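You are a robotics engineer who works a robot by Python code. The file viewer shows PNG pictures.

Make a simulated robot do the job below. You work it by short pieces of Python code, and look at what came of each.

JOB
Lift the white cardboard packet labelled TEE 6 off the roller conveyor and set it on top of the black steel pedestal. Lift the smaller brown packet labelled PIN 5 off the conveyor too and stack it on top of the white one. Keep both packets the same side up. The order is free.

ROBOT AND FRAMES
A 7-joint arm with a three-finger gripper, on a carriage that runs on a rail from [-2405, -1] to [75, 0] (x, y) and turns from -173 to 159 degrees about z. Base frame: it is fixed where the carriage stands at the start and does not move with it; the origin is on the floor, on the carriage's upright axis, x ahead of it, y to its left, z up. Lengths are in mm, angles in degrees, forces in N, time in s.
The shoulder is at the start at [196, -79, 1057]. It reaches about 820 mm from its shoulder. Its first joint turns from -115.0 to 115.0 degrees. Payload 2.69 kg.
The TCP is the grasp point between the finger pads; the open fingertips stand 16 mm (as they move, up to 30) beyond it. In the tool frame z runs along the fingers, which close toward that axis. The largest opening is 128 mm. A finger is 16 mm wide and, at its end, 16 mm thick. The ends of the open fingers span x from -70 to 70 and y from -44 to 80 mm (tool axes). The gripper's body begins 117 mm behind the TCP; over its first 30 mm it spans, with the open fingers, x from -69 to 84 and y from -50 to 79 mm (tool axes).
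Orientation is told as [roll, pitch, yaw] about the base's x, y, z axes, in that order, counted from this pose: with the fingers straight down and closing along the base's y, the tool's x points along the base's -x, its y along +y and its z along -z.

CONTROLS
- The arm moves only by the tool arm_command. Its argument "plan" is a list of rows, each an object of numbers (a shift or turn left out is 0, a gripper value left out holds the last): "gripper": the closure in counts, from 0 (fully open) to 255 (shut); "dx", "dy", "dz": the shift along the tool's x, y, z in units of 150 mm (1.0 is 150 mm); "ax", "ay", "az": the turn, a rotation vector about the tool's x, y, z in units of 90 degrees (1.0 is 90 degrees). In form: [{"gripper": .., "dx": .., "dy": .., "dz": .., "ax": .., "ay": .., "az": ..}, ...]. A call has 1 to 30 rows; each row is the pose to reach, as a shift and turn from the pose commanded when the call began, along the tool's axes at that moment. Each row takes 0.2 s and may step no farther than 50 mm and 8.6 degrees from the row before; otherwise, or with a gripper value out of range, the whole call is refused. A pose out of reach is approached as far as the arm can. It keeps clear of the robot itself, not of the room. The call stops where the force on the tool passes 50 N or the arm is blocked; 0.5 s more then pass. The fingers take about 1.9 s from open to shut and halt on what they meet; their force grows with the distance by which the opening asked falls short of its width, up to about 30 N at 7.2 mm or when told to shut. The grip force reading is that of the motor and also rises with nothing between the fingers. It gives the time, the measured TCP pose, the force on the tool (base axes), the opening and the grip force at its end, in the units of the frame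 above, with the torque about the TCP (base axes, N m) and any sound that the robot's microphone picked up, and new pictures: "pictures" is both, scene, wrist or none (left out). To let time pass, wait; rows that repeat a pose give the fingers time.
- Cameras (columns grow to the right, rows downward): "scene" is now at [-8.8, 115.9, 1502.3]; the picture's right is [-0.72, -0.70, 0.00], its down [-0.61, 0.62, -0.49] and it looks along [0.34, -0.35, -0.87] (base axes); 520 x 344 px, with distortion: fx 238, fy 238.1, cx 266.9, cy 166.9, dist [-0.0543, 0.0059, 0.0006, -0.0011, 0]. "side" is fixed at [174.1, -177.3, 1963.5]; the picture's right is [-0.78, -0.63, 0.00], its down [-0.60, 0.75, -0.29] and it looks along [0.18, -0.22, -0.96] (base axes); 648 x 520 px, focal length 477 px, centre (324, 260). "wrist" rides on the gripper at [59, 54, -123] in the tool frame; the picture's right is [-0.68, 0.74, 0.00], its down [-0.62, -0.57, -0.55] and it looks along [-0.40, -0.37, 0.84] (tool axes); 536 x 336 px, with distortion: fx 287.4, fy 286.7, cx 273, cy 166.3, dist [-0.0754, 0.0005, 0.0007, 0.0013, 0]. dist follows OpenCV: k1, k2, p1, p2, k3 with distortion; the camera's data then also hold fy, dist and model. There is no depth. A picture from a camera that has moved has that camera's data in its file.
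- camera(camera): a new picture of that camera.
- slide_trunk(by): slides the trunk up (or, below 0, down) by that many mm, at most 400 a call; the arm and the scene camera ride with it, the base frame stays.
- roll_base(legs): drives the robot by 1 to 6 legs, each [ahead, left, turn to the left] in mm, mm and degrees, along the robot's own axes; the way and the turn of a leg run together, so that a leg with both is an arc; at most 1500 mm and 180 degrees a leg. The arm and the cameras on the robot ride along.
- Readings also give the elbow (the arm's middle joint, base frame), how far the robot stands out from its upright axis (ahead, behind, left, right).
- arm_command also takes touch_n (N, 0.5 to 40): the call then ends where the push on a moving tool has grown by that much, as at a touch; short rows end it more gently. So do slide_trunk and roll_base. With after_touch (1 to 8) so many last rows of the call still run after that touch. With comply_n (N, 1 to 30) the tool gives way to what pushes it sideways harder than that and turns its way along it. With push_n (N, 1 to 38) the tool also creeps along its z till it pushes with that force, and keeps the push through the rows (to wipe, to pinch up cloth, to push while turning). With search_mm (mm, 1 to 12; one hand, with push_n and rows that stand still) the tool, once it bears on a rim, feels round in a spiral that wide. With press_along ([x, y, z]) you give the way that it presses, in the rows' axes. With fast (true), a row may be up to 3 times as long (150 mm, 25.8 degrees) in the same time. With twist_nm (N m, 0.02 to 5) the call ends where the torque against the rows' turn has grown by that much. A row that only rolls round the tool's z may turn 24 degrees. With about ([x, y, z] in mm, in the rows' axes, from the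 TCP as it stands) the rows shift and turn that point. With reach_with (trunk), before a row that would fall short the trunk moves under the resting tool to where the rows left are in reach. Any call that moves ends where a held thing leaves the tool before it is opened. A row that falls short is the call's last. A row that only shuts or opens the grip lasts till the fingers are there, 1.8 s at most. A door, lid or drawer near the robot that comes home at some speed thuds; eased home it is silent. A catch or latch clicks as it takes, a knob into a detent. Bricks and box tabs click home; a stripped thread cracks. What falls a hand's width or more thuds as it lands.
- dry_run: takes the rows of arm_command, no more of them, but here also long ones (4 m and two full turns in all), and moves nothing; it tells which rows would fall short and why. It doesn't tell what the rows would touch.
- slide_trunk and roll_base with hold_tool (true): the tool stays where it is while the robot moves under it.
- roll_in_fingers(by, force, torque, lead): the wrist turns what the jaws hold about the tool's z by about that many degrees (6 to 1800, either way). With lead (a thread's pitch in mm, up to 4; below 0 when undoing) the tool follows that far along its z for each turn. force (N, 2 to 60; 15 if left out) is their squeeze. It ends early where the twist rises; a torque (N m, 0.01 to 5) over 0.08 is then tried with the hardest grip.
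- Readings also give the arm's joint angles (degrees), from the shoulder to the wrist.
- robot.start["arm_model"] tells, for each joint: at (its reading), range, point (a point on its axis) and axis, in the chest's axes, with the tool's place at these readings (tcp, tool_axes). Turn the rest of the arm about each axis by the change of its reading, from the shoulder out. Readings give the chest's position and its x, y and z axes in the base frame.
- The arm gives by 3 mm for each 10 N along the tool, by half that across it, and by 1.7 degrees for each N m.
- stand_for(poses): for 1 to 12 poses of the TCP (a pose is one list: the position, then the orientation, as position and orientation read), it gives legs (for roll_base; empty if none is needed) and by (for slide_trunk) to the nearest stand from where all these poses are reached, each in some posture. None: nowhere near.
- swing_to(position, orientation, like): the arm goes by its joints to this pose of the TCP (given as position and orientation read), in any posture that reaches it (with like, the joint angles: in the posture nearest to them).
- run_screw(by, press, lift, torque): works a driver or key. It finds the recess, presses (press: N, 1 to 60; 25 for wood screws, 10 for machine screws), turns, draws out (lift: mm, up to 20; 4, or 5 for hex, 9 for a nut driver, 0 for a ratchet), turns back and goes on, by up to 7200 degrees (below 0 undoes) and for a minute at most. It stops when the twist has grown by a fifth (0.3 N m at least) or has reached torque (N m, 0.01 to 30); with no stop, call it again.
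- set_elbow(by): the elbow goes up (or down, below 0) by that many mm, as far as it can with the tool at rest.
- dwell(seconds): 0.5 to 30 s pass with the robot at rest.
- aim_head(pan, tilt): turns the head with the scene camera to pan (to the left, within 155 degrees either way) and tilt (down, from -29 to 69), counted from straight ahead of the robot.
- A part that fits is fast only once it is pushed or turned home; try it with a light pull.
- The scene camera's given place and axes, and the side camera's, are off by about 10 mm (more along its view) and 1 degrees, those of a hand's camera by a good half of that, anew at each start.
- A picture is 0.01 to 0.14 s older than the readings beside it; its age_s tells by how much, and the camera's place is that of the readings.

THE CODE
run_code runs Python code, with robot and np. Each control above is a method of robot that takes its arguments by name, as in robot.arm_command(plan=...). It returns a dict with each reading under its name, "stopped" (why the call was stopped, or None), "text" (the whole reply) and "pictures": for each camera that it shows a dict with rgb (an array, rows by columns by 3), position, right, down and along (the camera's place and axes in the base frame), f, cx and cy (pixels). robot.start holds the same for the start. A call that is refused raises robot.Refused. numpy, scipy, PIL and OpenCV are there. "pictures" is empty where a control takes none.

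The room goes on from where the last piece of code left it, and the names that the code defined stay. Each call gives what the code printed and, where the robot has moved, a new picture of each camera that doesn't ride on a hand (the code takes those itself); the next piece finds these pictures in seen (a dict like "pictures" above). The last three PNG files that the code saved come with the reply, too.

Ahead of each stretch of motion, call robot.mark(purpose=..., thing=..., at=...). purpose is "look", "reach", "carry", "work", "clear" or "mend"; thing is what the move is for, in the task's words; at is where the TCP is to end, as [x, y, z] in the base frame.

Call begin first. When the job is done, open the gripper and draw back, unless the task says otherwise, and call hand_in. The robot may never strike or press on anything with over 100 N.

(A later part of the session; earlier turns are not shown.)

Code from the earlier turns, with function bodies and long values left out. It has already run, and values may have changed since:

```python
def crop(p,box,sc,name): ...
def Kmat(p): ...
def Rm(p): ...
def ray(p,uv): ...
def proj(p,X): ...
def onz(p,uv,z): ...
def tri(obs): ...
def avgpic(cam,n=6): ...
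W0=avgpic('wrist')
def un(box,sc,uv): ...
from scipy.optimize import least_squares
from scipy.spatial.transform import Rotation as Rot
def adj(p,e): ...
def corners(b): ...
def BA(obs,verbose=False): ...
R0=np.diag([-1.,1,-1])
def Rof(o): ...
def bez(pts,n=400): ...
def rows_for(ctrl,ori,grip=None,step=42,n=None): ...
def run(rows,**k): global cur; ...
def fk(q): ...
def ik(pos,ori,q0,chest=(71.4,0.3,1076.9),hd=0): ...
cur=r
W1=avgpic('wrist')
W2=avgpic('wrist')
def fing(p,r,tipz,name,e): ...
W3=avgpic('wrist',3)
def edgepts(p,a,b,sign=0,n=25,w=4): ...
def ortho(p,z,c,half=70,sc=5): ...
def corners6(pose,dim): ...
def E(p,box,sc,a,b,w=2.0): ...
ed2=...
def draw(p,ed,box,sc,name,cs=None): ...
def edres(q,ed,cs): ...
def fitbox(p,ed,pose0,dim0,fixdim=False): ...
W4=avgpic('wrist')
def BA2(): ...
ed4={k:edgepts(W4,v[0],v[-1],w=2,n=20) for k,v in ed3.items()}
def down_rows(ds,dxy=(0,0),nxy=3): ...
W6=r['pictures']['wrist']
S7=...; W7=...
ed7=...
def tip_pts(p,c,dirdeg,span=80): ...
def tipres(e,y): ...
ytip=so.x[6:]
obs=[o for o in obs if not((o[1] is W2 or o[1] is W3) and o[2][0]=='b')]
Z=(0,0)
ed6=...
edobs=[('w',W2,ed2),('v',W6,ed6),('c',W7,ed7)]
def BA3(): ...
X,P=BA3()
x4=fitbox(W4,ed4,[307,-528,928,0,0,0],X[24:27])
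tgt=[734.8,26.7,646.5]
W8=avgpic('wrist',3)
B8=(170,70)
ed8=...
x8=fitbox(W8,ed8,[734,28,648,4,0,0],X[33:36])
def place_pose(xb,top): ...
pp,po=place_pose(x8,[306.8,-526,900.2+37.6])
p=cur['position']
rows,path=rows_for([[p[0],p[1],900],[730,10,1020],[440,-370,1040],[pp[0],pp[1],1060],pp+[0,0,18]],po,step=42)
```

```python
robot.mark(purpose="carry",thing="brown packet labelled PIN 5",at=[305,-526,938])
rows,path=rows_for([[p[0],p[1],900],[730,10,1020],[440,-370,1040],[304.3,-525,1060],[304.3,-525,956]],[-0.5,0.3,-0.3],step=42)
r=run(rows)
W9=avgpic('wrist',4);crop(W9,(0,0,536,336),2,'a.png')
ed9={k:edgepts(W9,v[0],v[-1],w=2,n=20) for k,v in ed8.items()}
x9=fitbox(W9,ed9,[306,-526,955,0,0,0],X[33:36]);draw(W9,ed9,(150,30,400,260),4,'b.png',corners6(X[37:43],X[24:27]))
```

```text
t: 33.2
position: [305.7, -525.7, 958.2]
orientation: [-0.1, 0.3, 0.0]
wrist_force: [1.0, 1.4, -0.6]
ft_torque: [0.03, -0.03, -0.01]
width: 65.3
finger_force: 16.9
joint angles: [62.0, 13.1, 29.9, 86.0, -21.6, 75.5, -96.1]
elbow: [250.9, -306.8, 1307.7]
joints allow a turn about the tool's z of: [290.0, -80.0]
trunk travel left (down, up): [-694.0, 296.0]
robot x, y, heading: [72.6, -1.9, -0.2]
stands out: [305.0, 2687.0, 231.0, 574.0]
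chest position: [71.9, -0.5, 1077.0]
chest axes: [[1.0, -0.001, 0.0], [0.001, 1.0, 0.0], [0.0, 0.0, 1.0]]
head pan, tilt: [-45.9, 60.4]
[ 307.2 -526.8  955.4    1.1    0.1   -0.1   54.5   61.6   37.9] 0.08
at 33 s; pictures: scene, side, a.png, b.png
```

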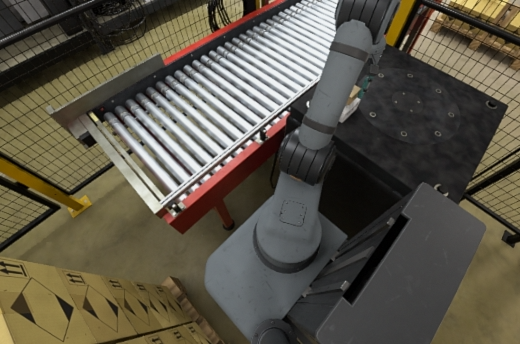

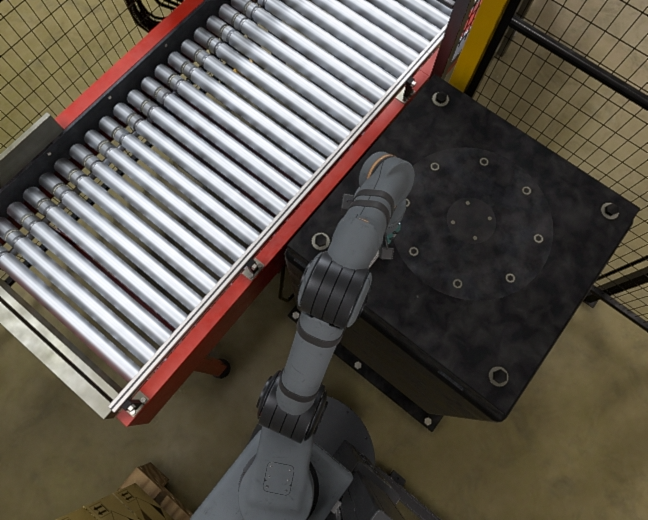

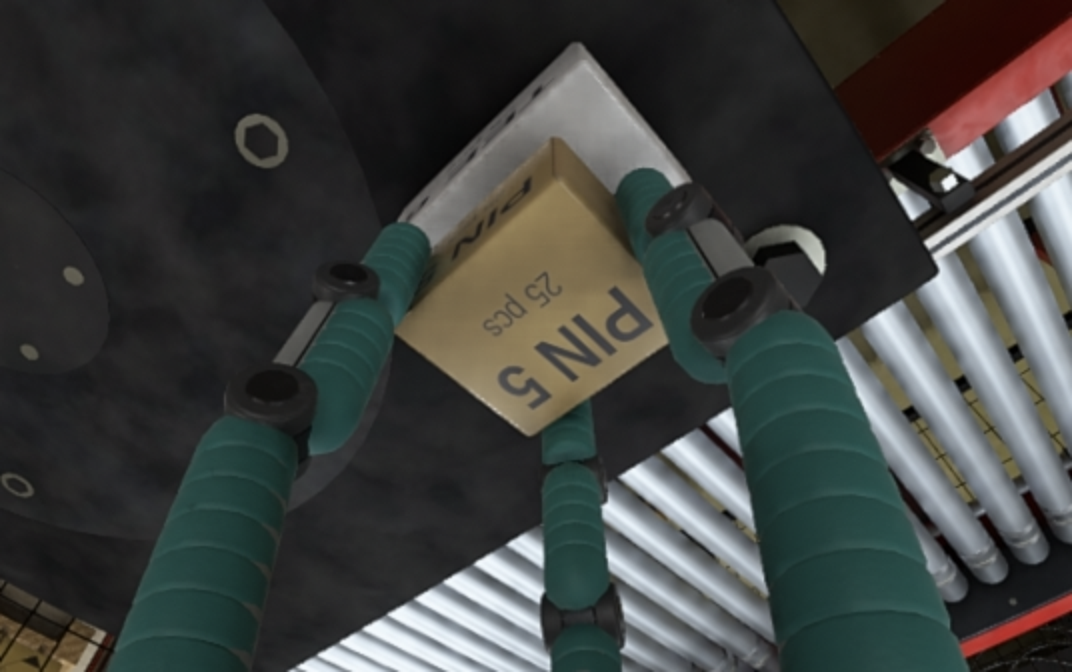

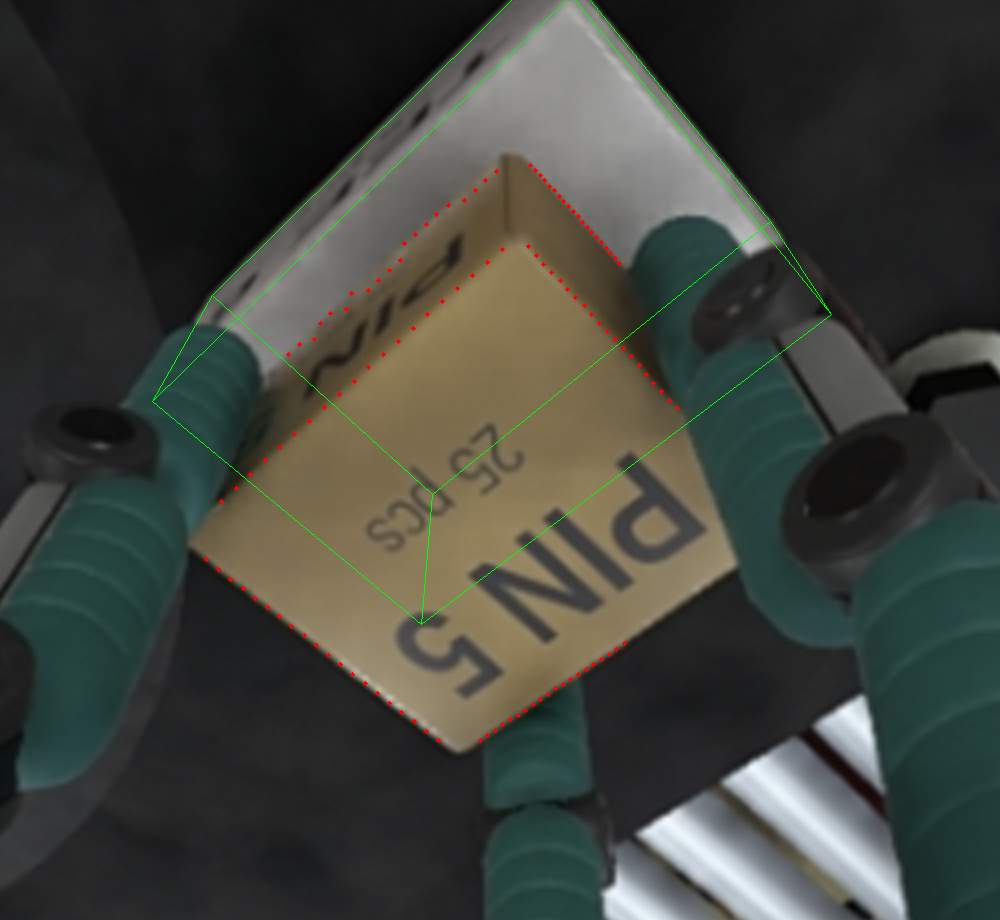

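```python
robot.mark(purpose="carry",thing="brown packet labelled PIN 5",at=[305,-526,939])
r=run(down_rows([4,4,3]+[2]*9,dxy=(-0.5,0)),touch_n=2.5)
W10=avgpic('wrist',3);crop(W10,(0,0,536,336),2,'a.png')
```

```text
t: 35.6
position: [304.4, -525.2, 937.5]
orientation: [-0.1, 0.3, 0.0]
wrist_force: [0.0, -0.1, 0.4]
ft_torque: [-0.04, -0.02, 0.0]
width: 65.3
finger_force: 17.0
joint angles: [61.5, 14.0, 31.4, 88.6, -19.8, 70.4, -94.7]
elbow: [251.4, -310.6, 1304.0]
joints allow a turn about the tool's z of: [280.0, -80.0]
trunk travel left (down, up): [-694.0, 296.0]
robot x, y, heading: [72.6, -1.9, -0.2]
stands out: [304.0, 2687.0, 231.0, 575.0]
chest position: [71.9, -0.4, 1076.9]
chest axes: [[1.0, -0.001, 0.0], [0.001, 1.0, 0.0], [0.0, 0.0, 1.0]]
head pan, tilt: [-45.9, 60.4]
stopped in row 10: the force on the tool changed by as much as was asked; the commanded pose now lies on the row's line, as far along as the tool got
at 36 s; pictures: scene, side, a.png
```

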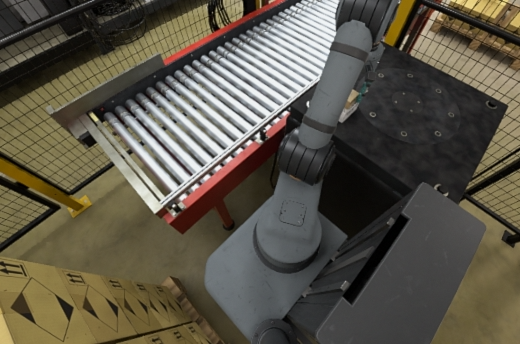

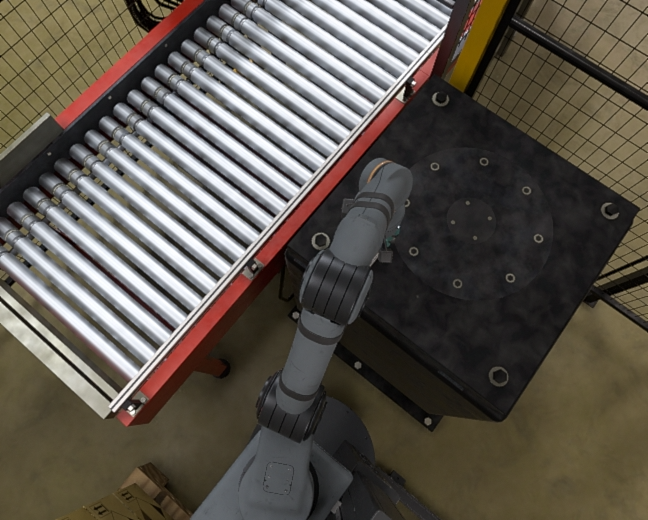

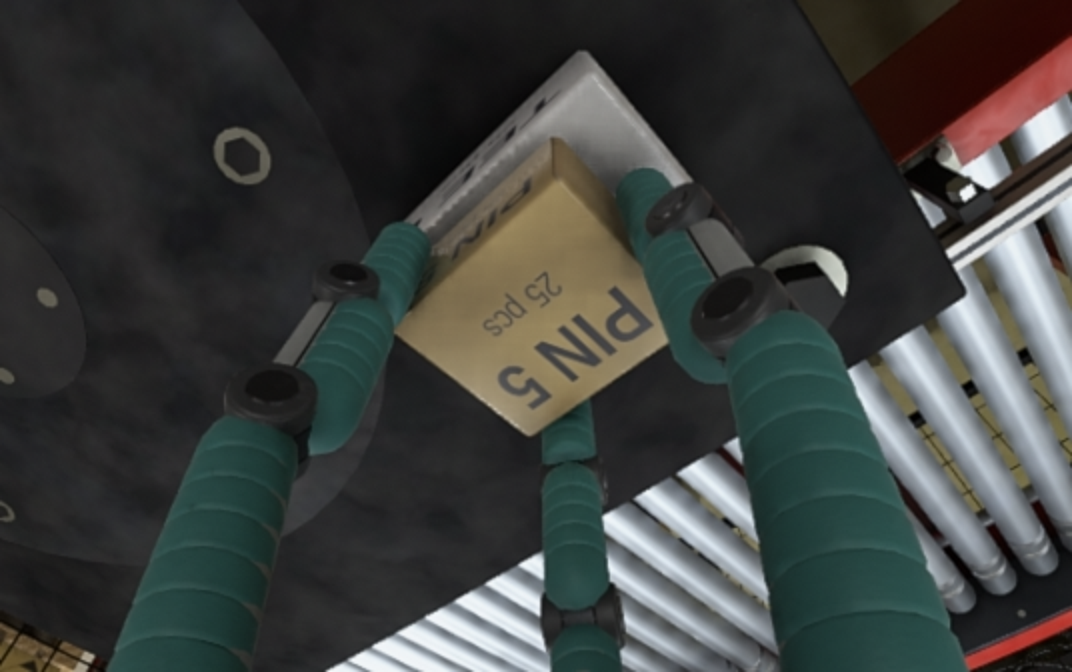

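```python
end=[470,-350,1070]
p=cur['position']
rows,path=rows_for([[p[0],p[1],1040],[p[0],p[1],1070],end],[0,0,0],grip=0,step=38)
rows=[dict(gripper=70)]+rows
d=robot.dry_run(plan=rows)['text'];print(d,path)
if 'every row' in d:
    robot.mark(purpose="clear",thing="brown packet labelled PIN 5",at=end)
    r=run(rows)
    Sf=avgpic('side');Cf=avgpic('scene');Wf=avgpic('wrist')
    crop(Sf,(325,195,415,285),9,'a.png');crop(Cf,(310,68,380,138),11,'b.png');crop(Wf,(0,0,536,336),2,'c.png')
```

```text
every row is in reach [[ 304.4 -525.2  945.8]
 [ 304.6 -525.   966.1]
 [ 306.5 -522.9  998.1]
 [ 316.2 -512.7 1030.6]
 [ 336.2 -491.6 1050.7]
 [ 359.8 -466.6 1060.4]
 [ 384.1 -440.9 1065.4]
 [ 408.6 -414.9 1068. ]
 [ 433.2 -389.  1069.4]
 [ 453.6 -367.3 1069.9]
 [ 465.9 -354.3 1070. ]
 [ 470.  -350.  1070. ]]
t: 38.9
position: [471.1, -350.1, 1070.5]
orientation: [-0.3, 0.4, -0.1]
wrist_force: [0.4, -0.4, 0.1]
ft_torque: [0.01, 0.02, 0.0]
width: 127.9
finger_force: 0.1
joint angles: [42.4, 4.7, 12.3, 86.2, -30.4, 97.9, -76.8]
elbow: [312.9, -177.3, 1350.9]
joints allow a turn about the tool's z of: [270.0, -100.0]
trunk travel left (down, up): [-694.0, 296.0]
robot x, y, heading: [72.6, -1.9, -0.2]
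stands out: [480.0, 2687.0, 231.0, 400.0]
chest position: [71.9, -0.3, 1076.9]
chest axes: [[1.0, -0.001, -0.0001], [0.001, 1.0, -0.0001], [0.0001, 0.0001, 1.0]]
head pan, tilt: [-45.9, 60.4]
at 39 s; pictures: scene, side, a.png, b.png, c.png
```

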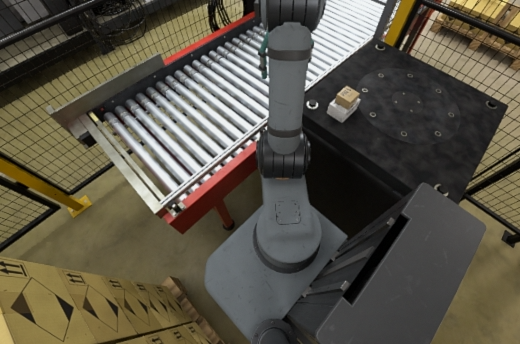

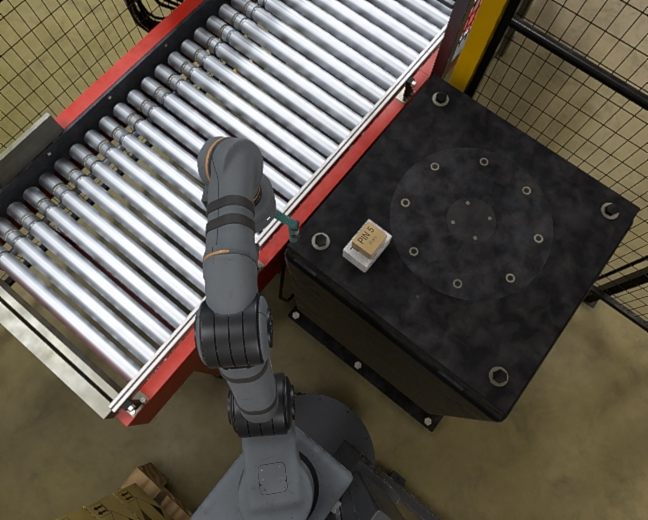

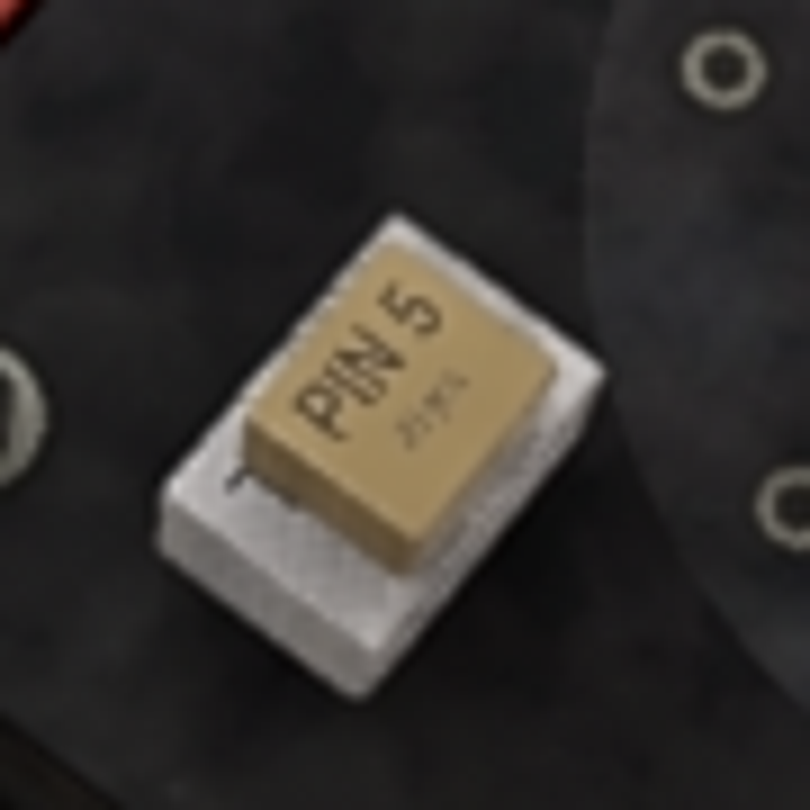

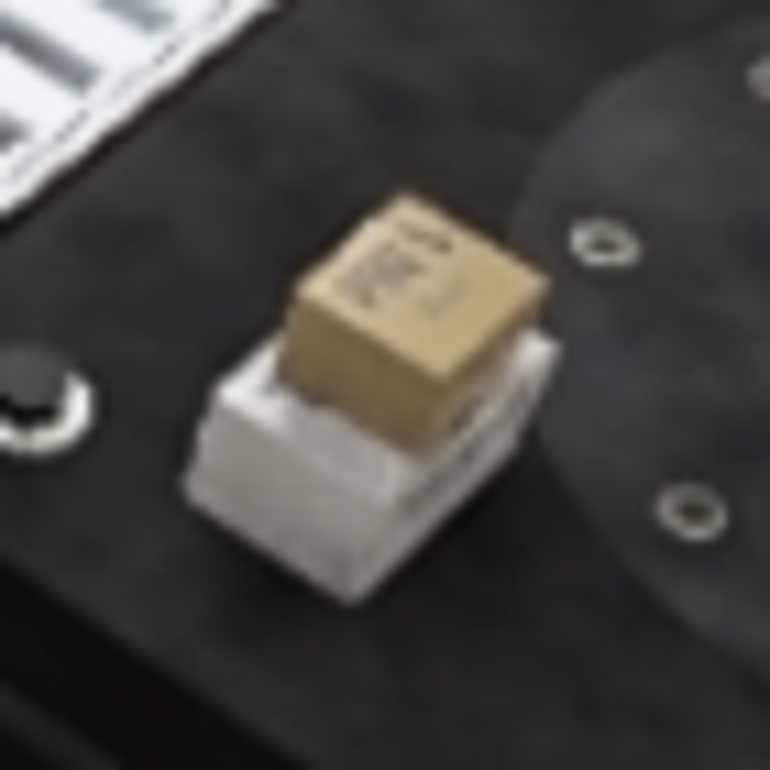

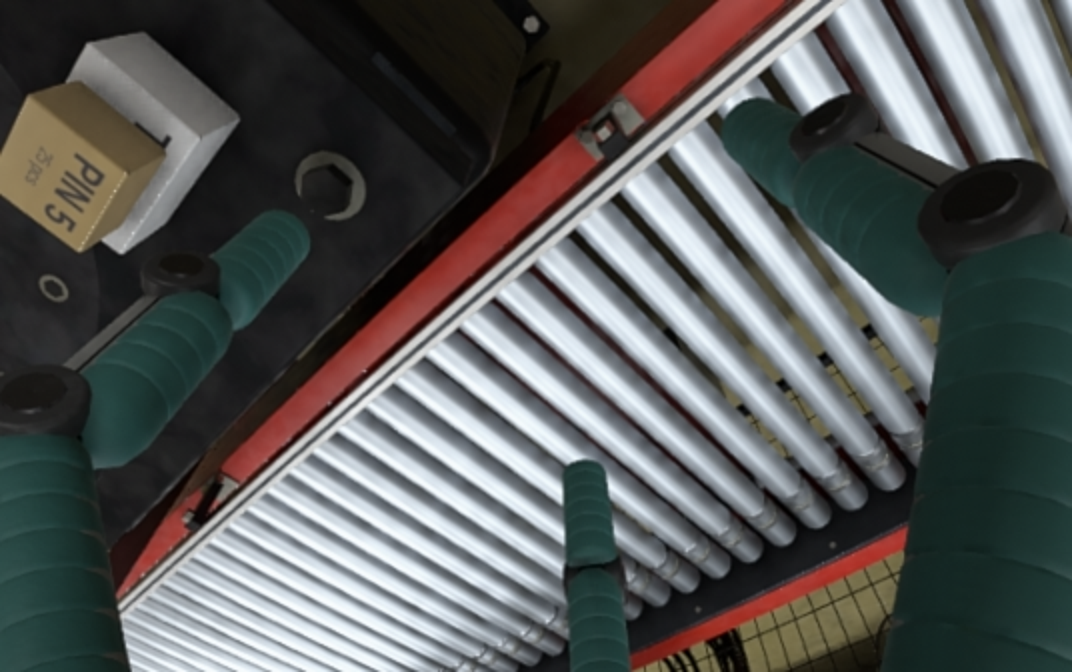

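Request:
hand_in()

```text
Handed in.
```

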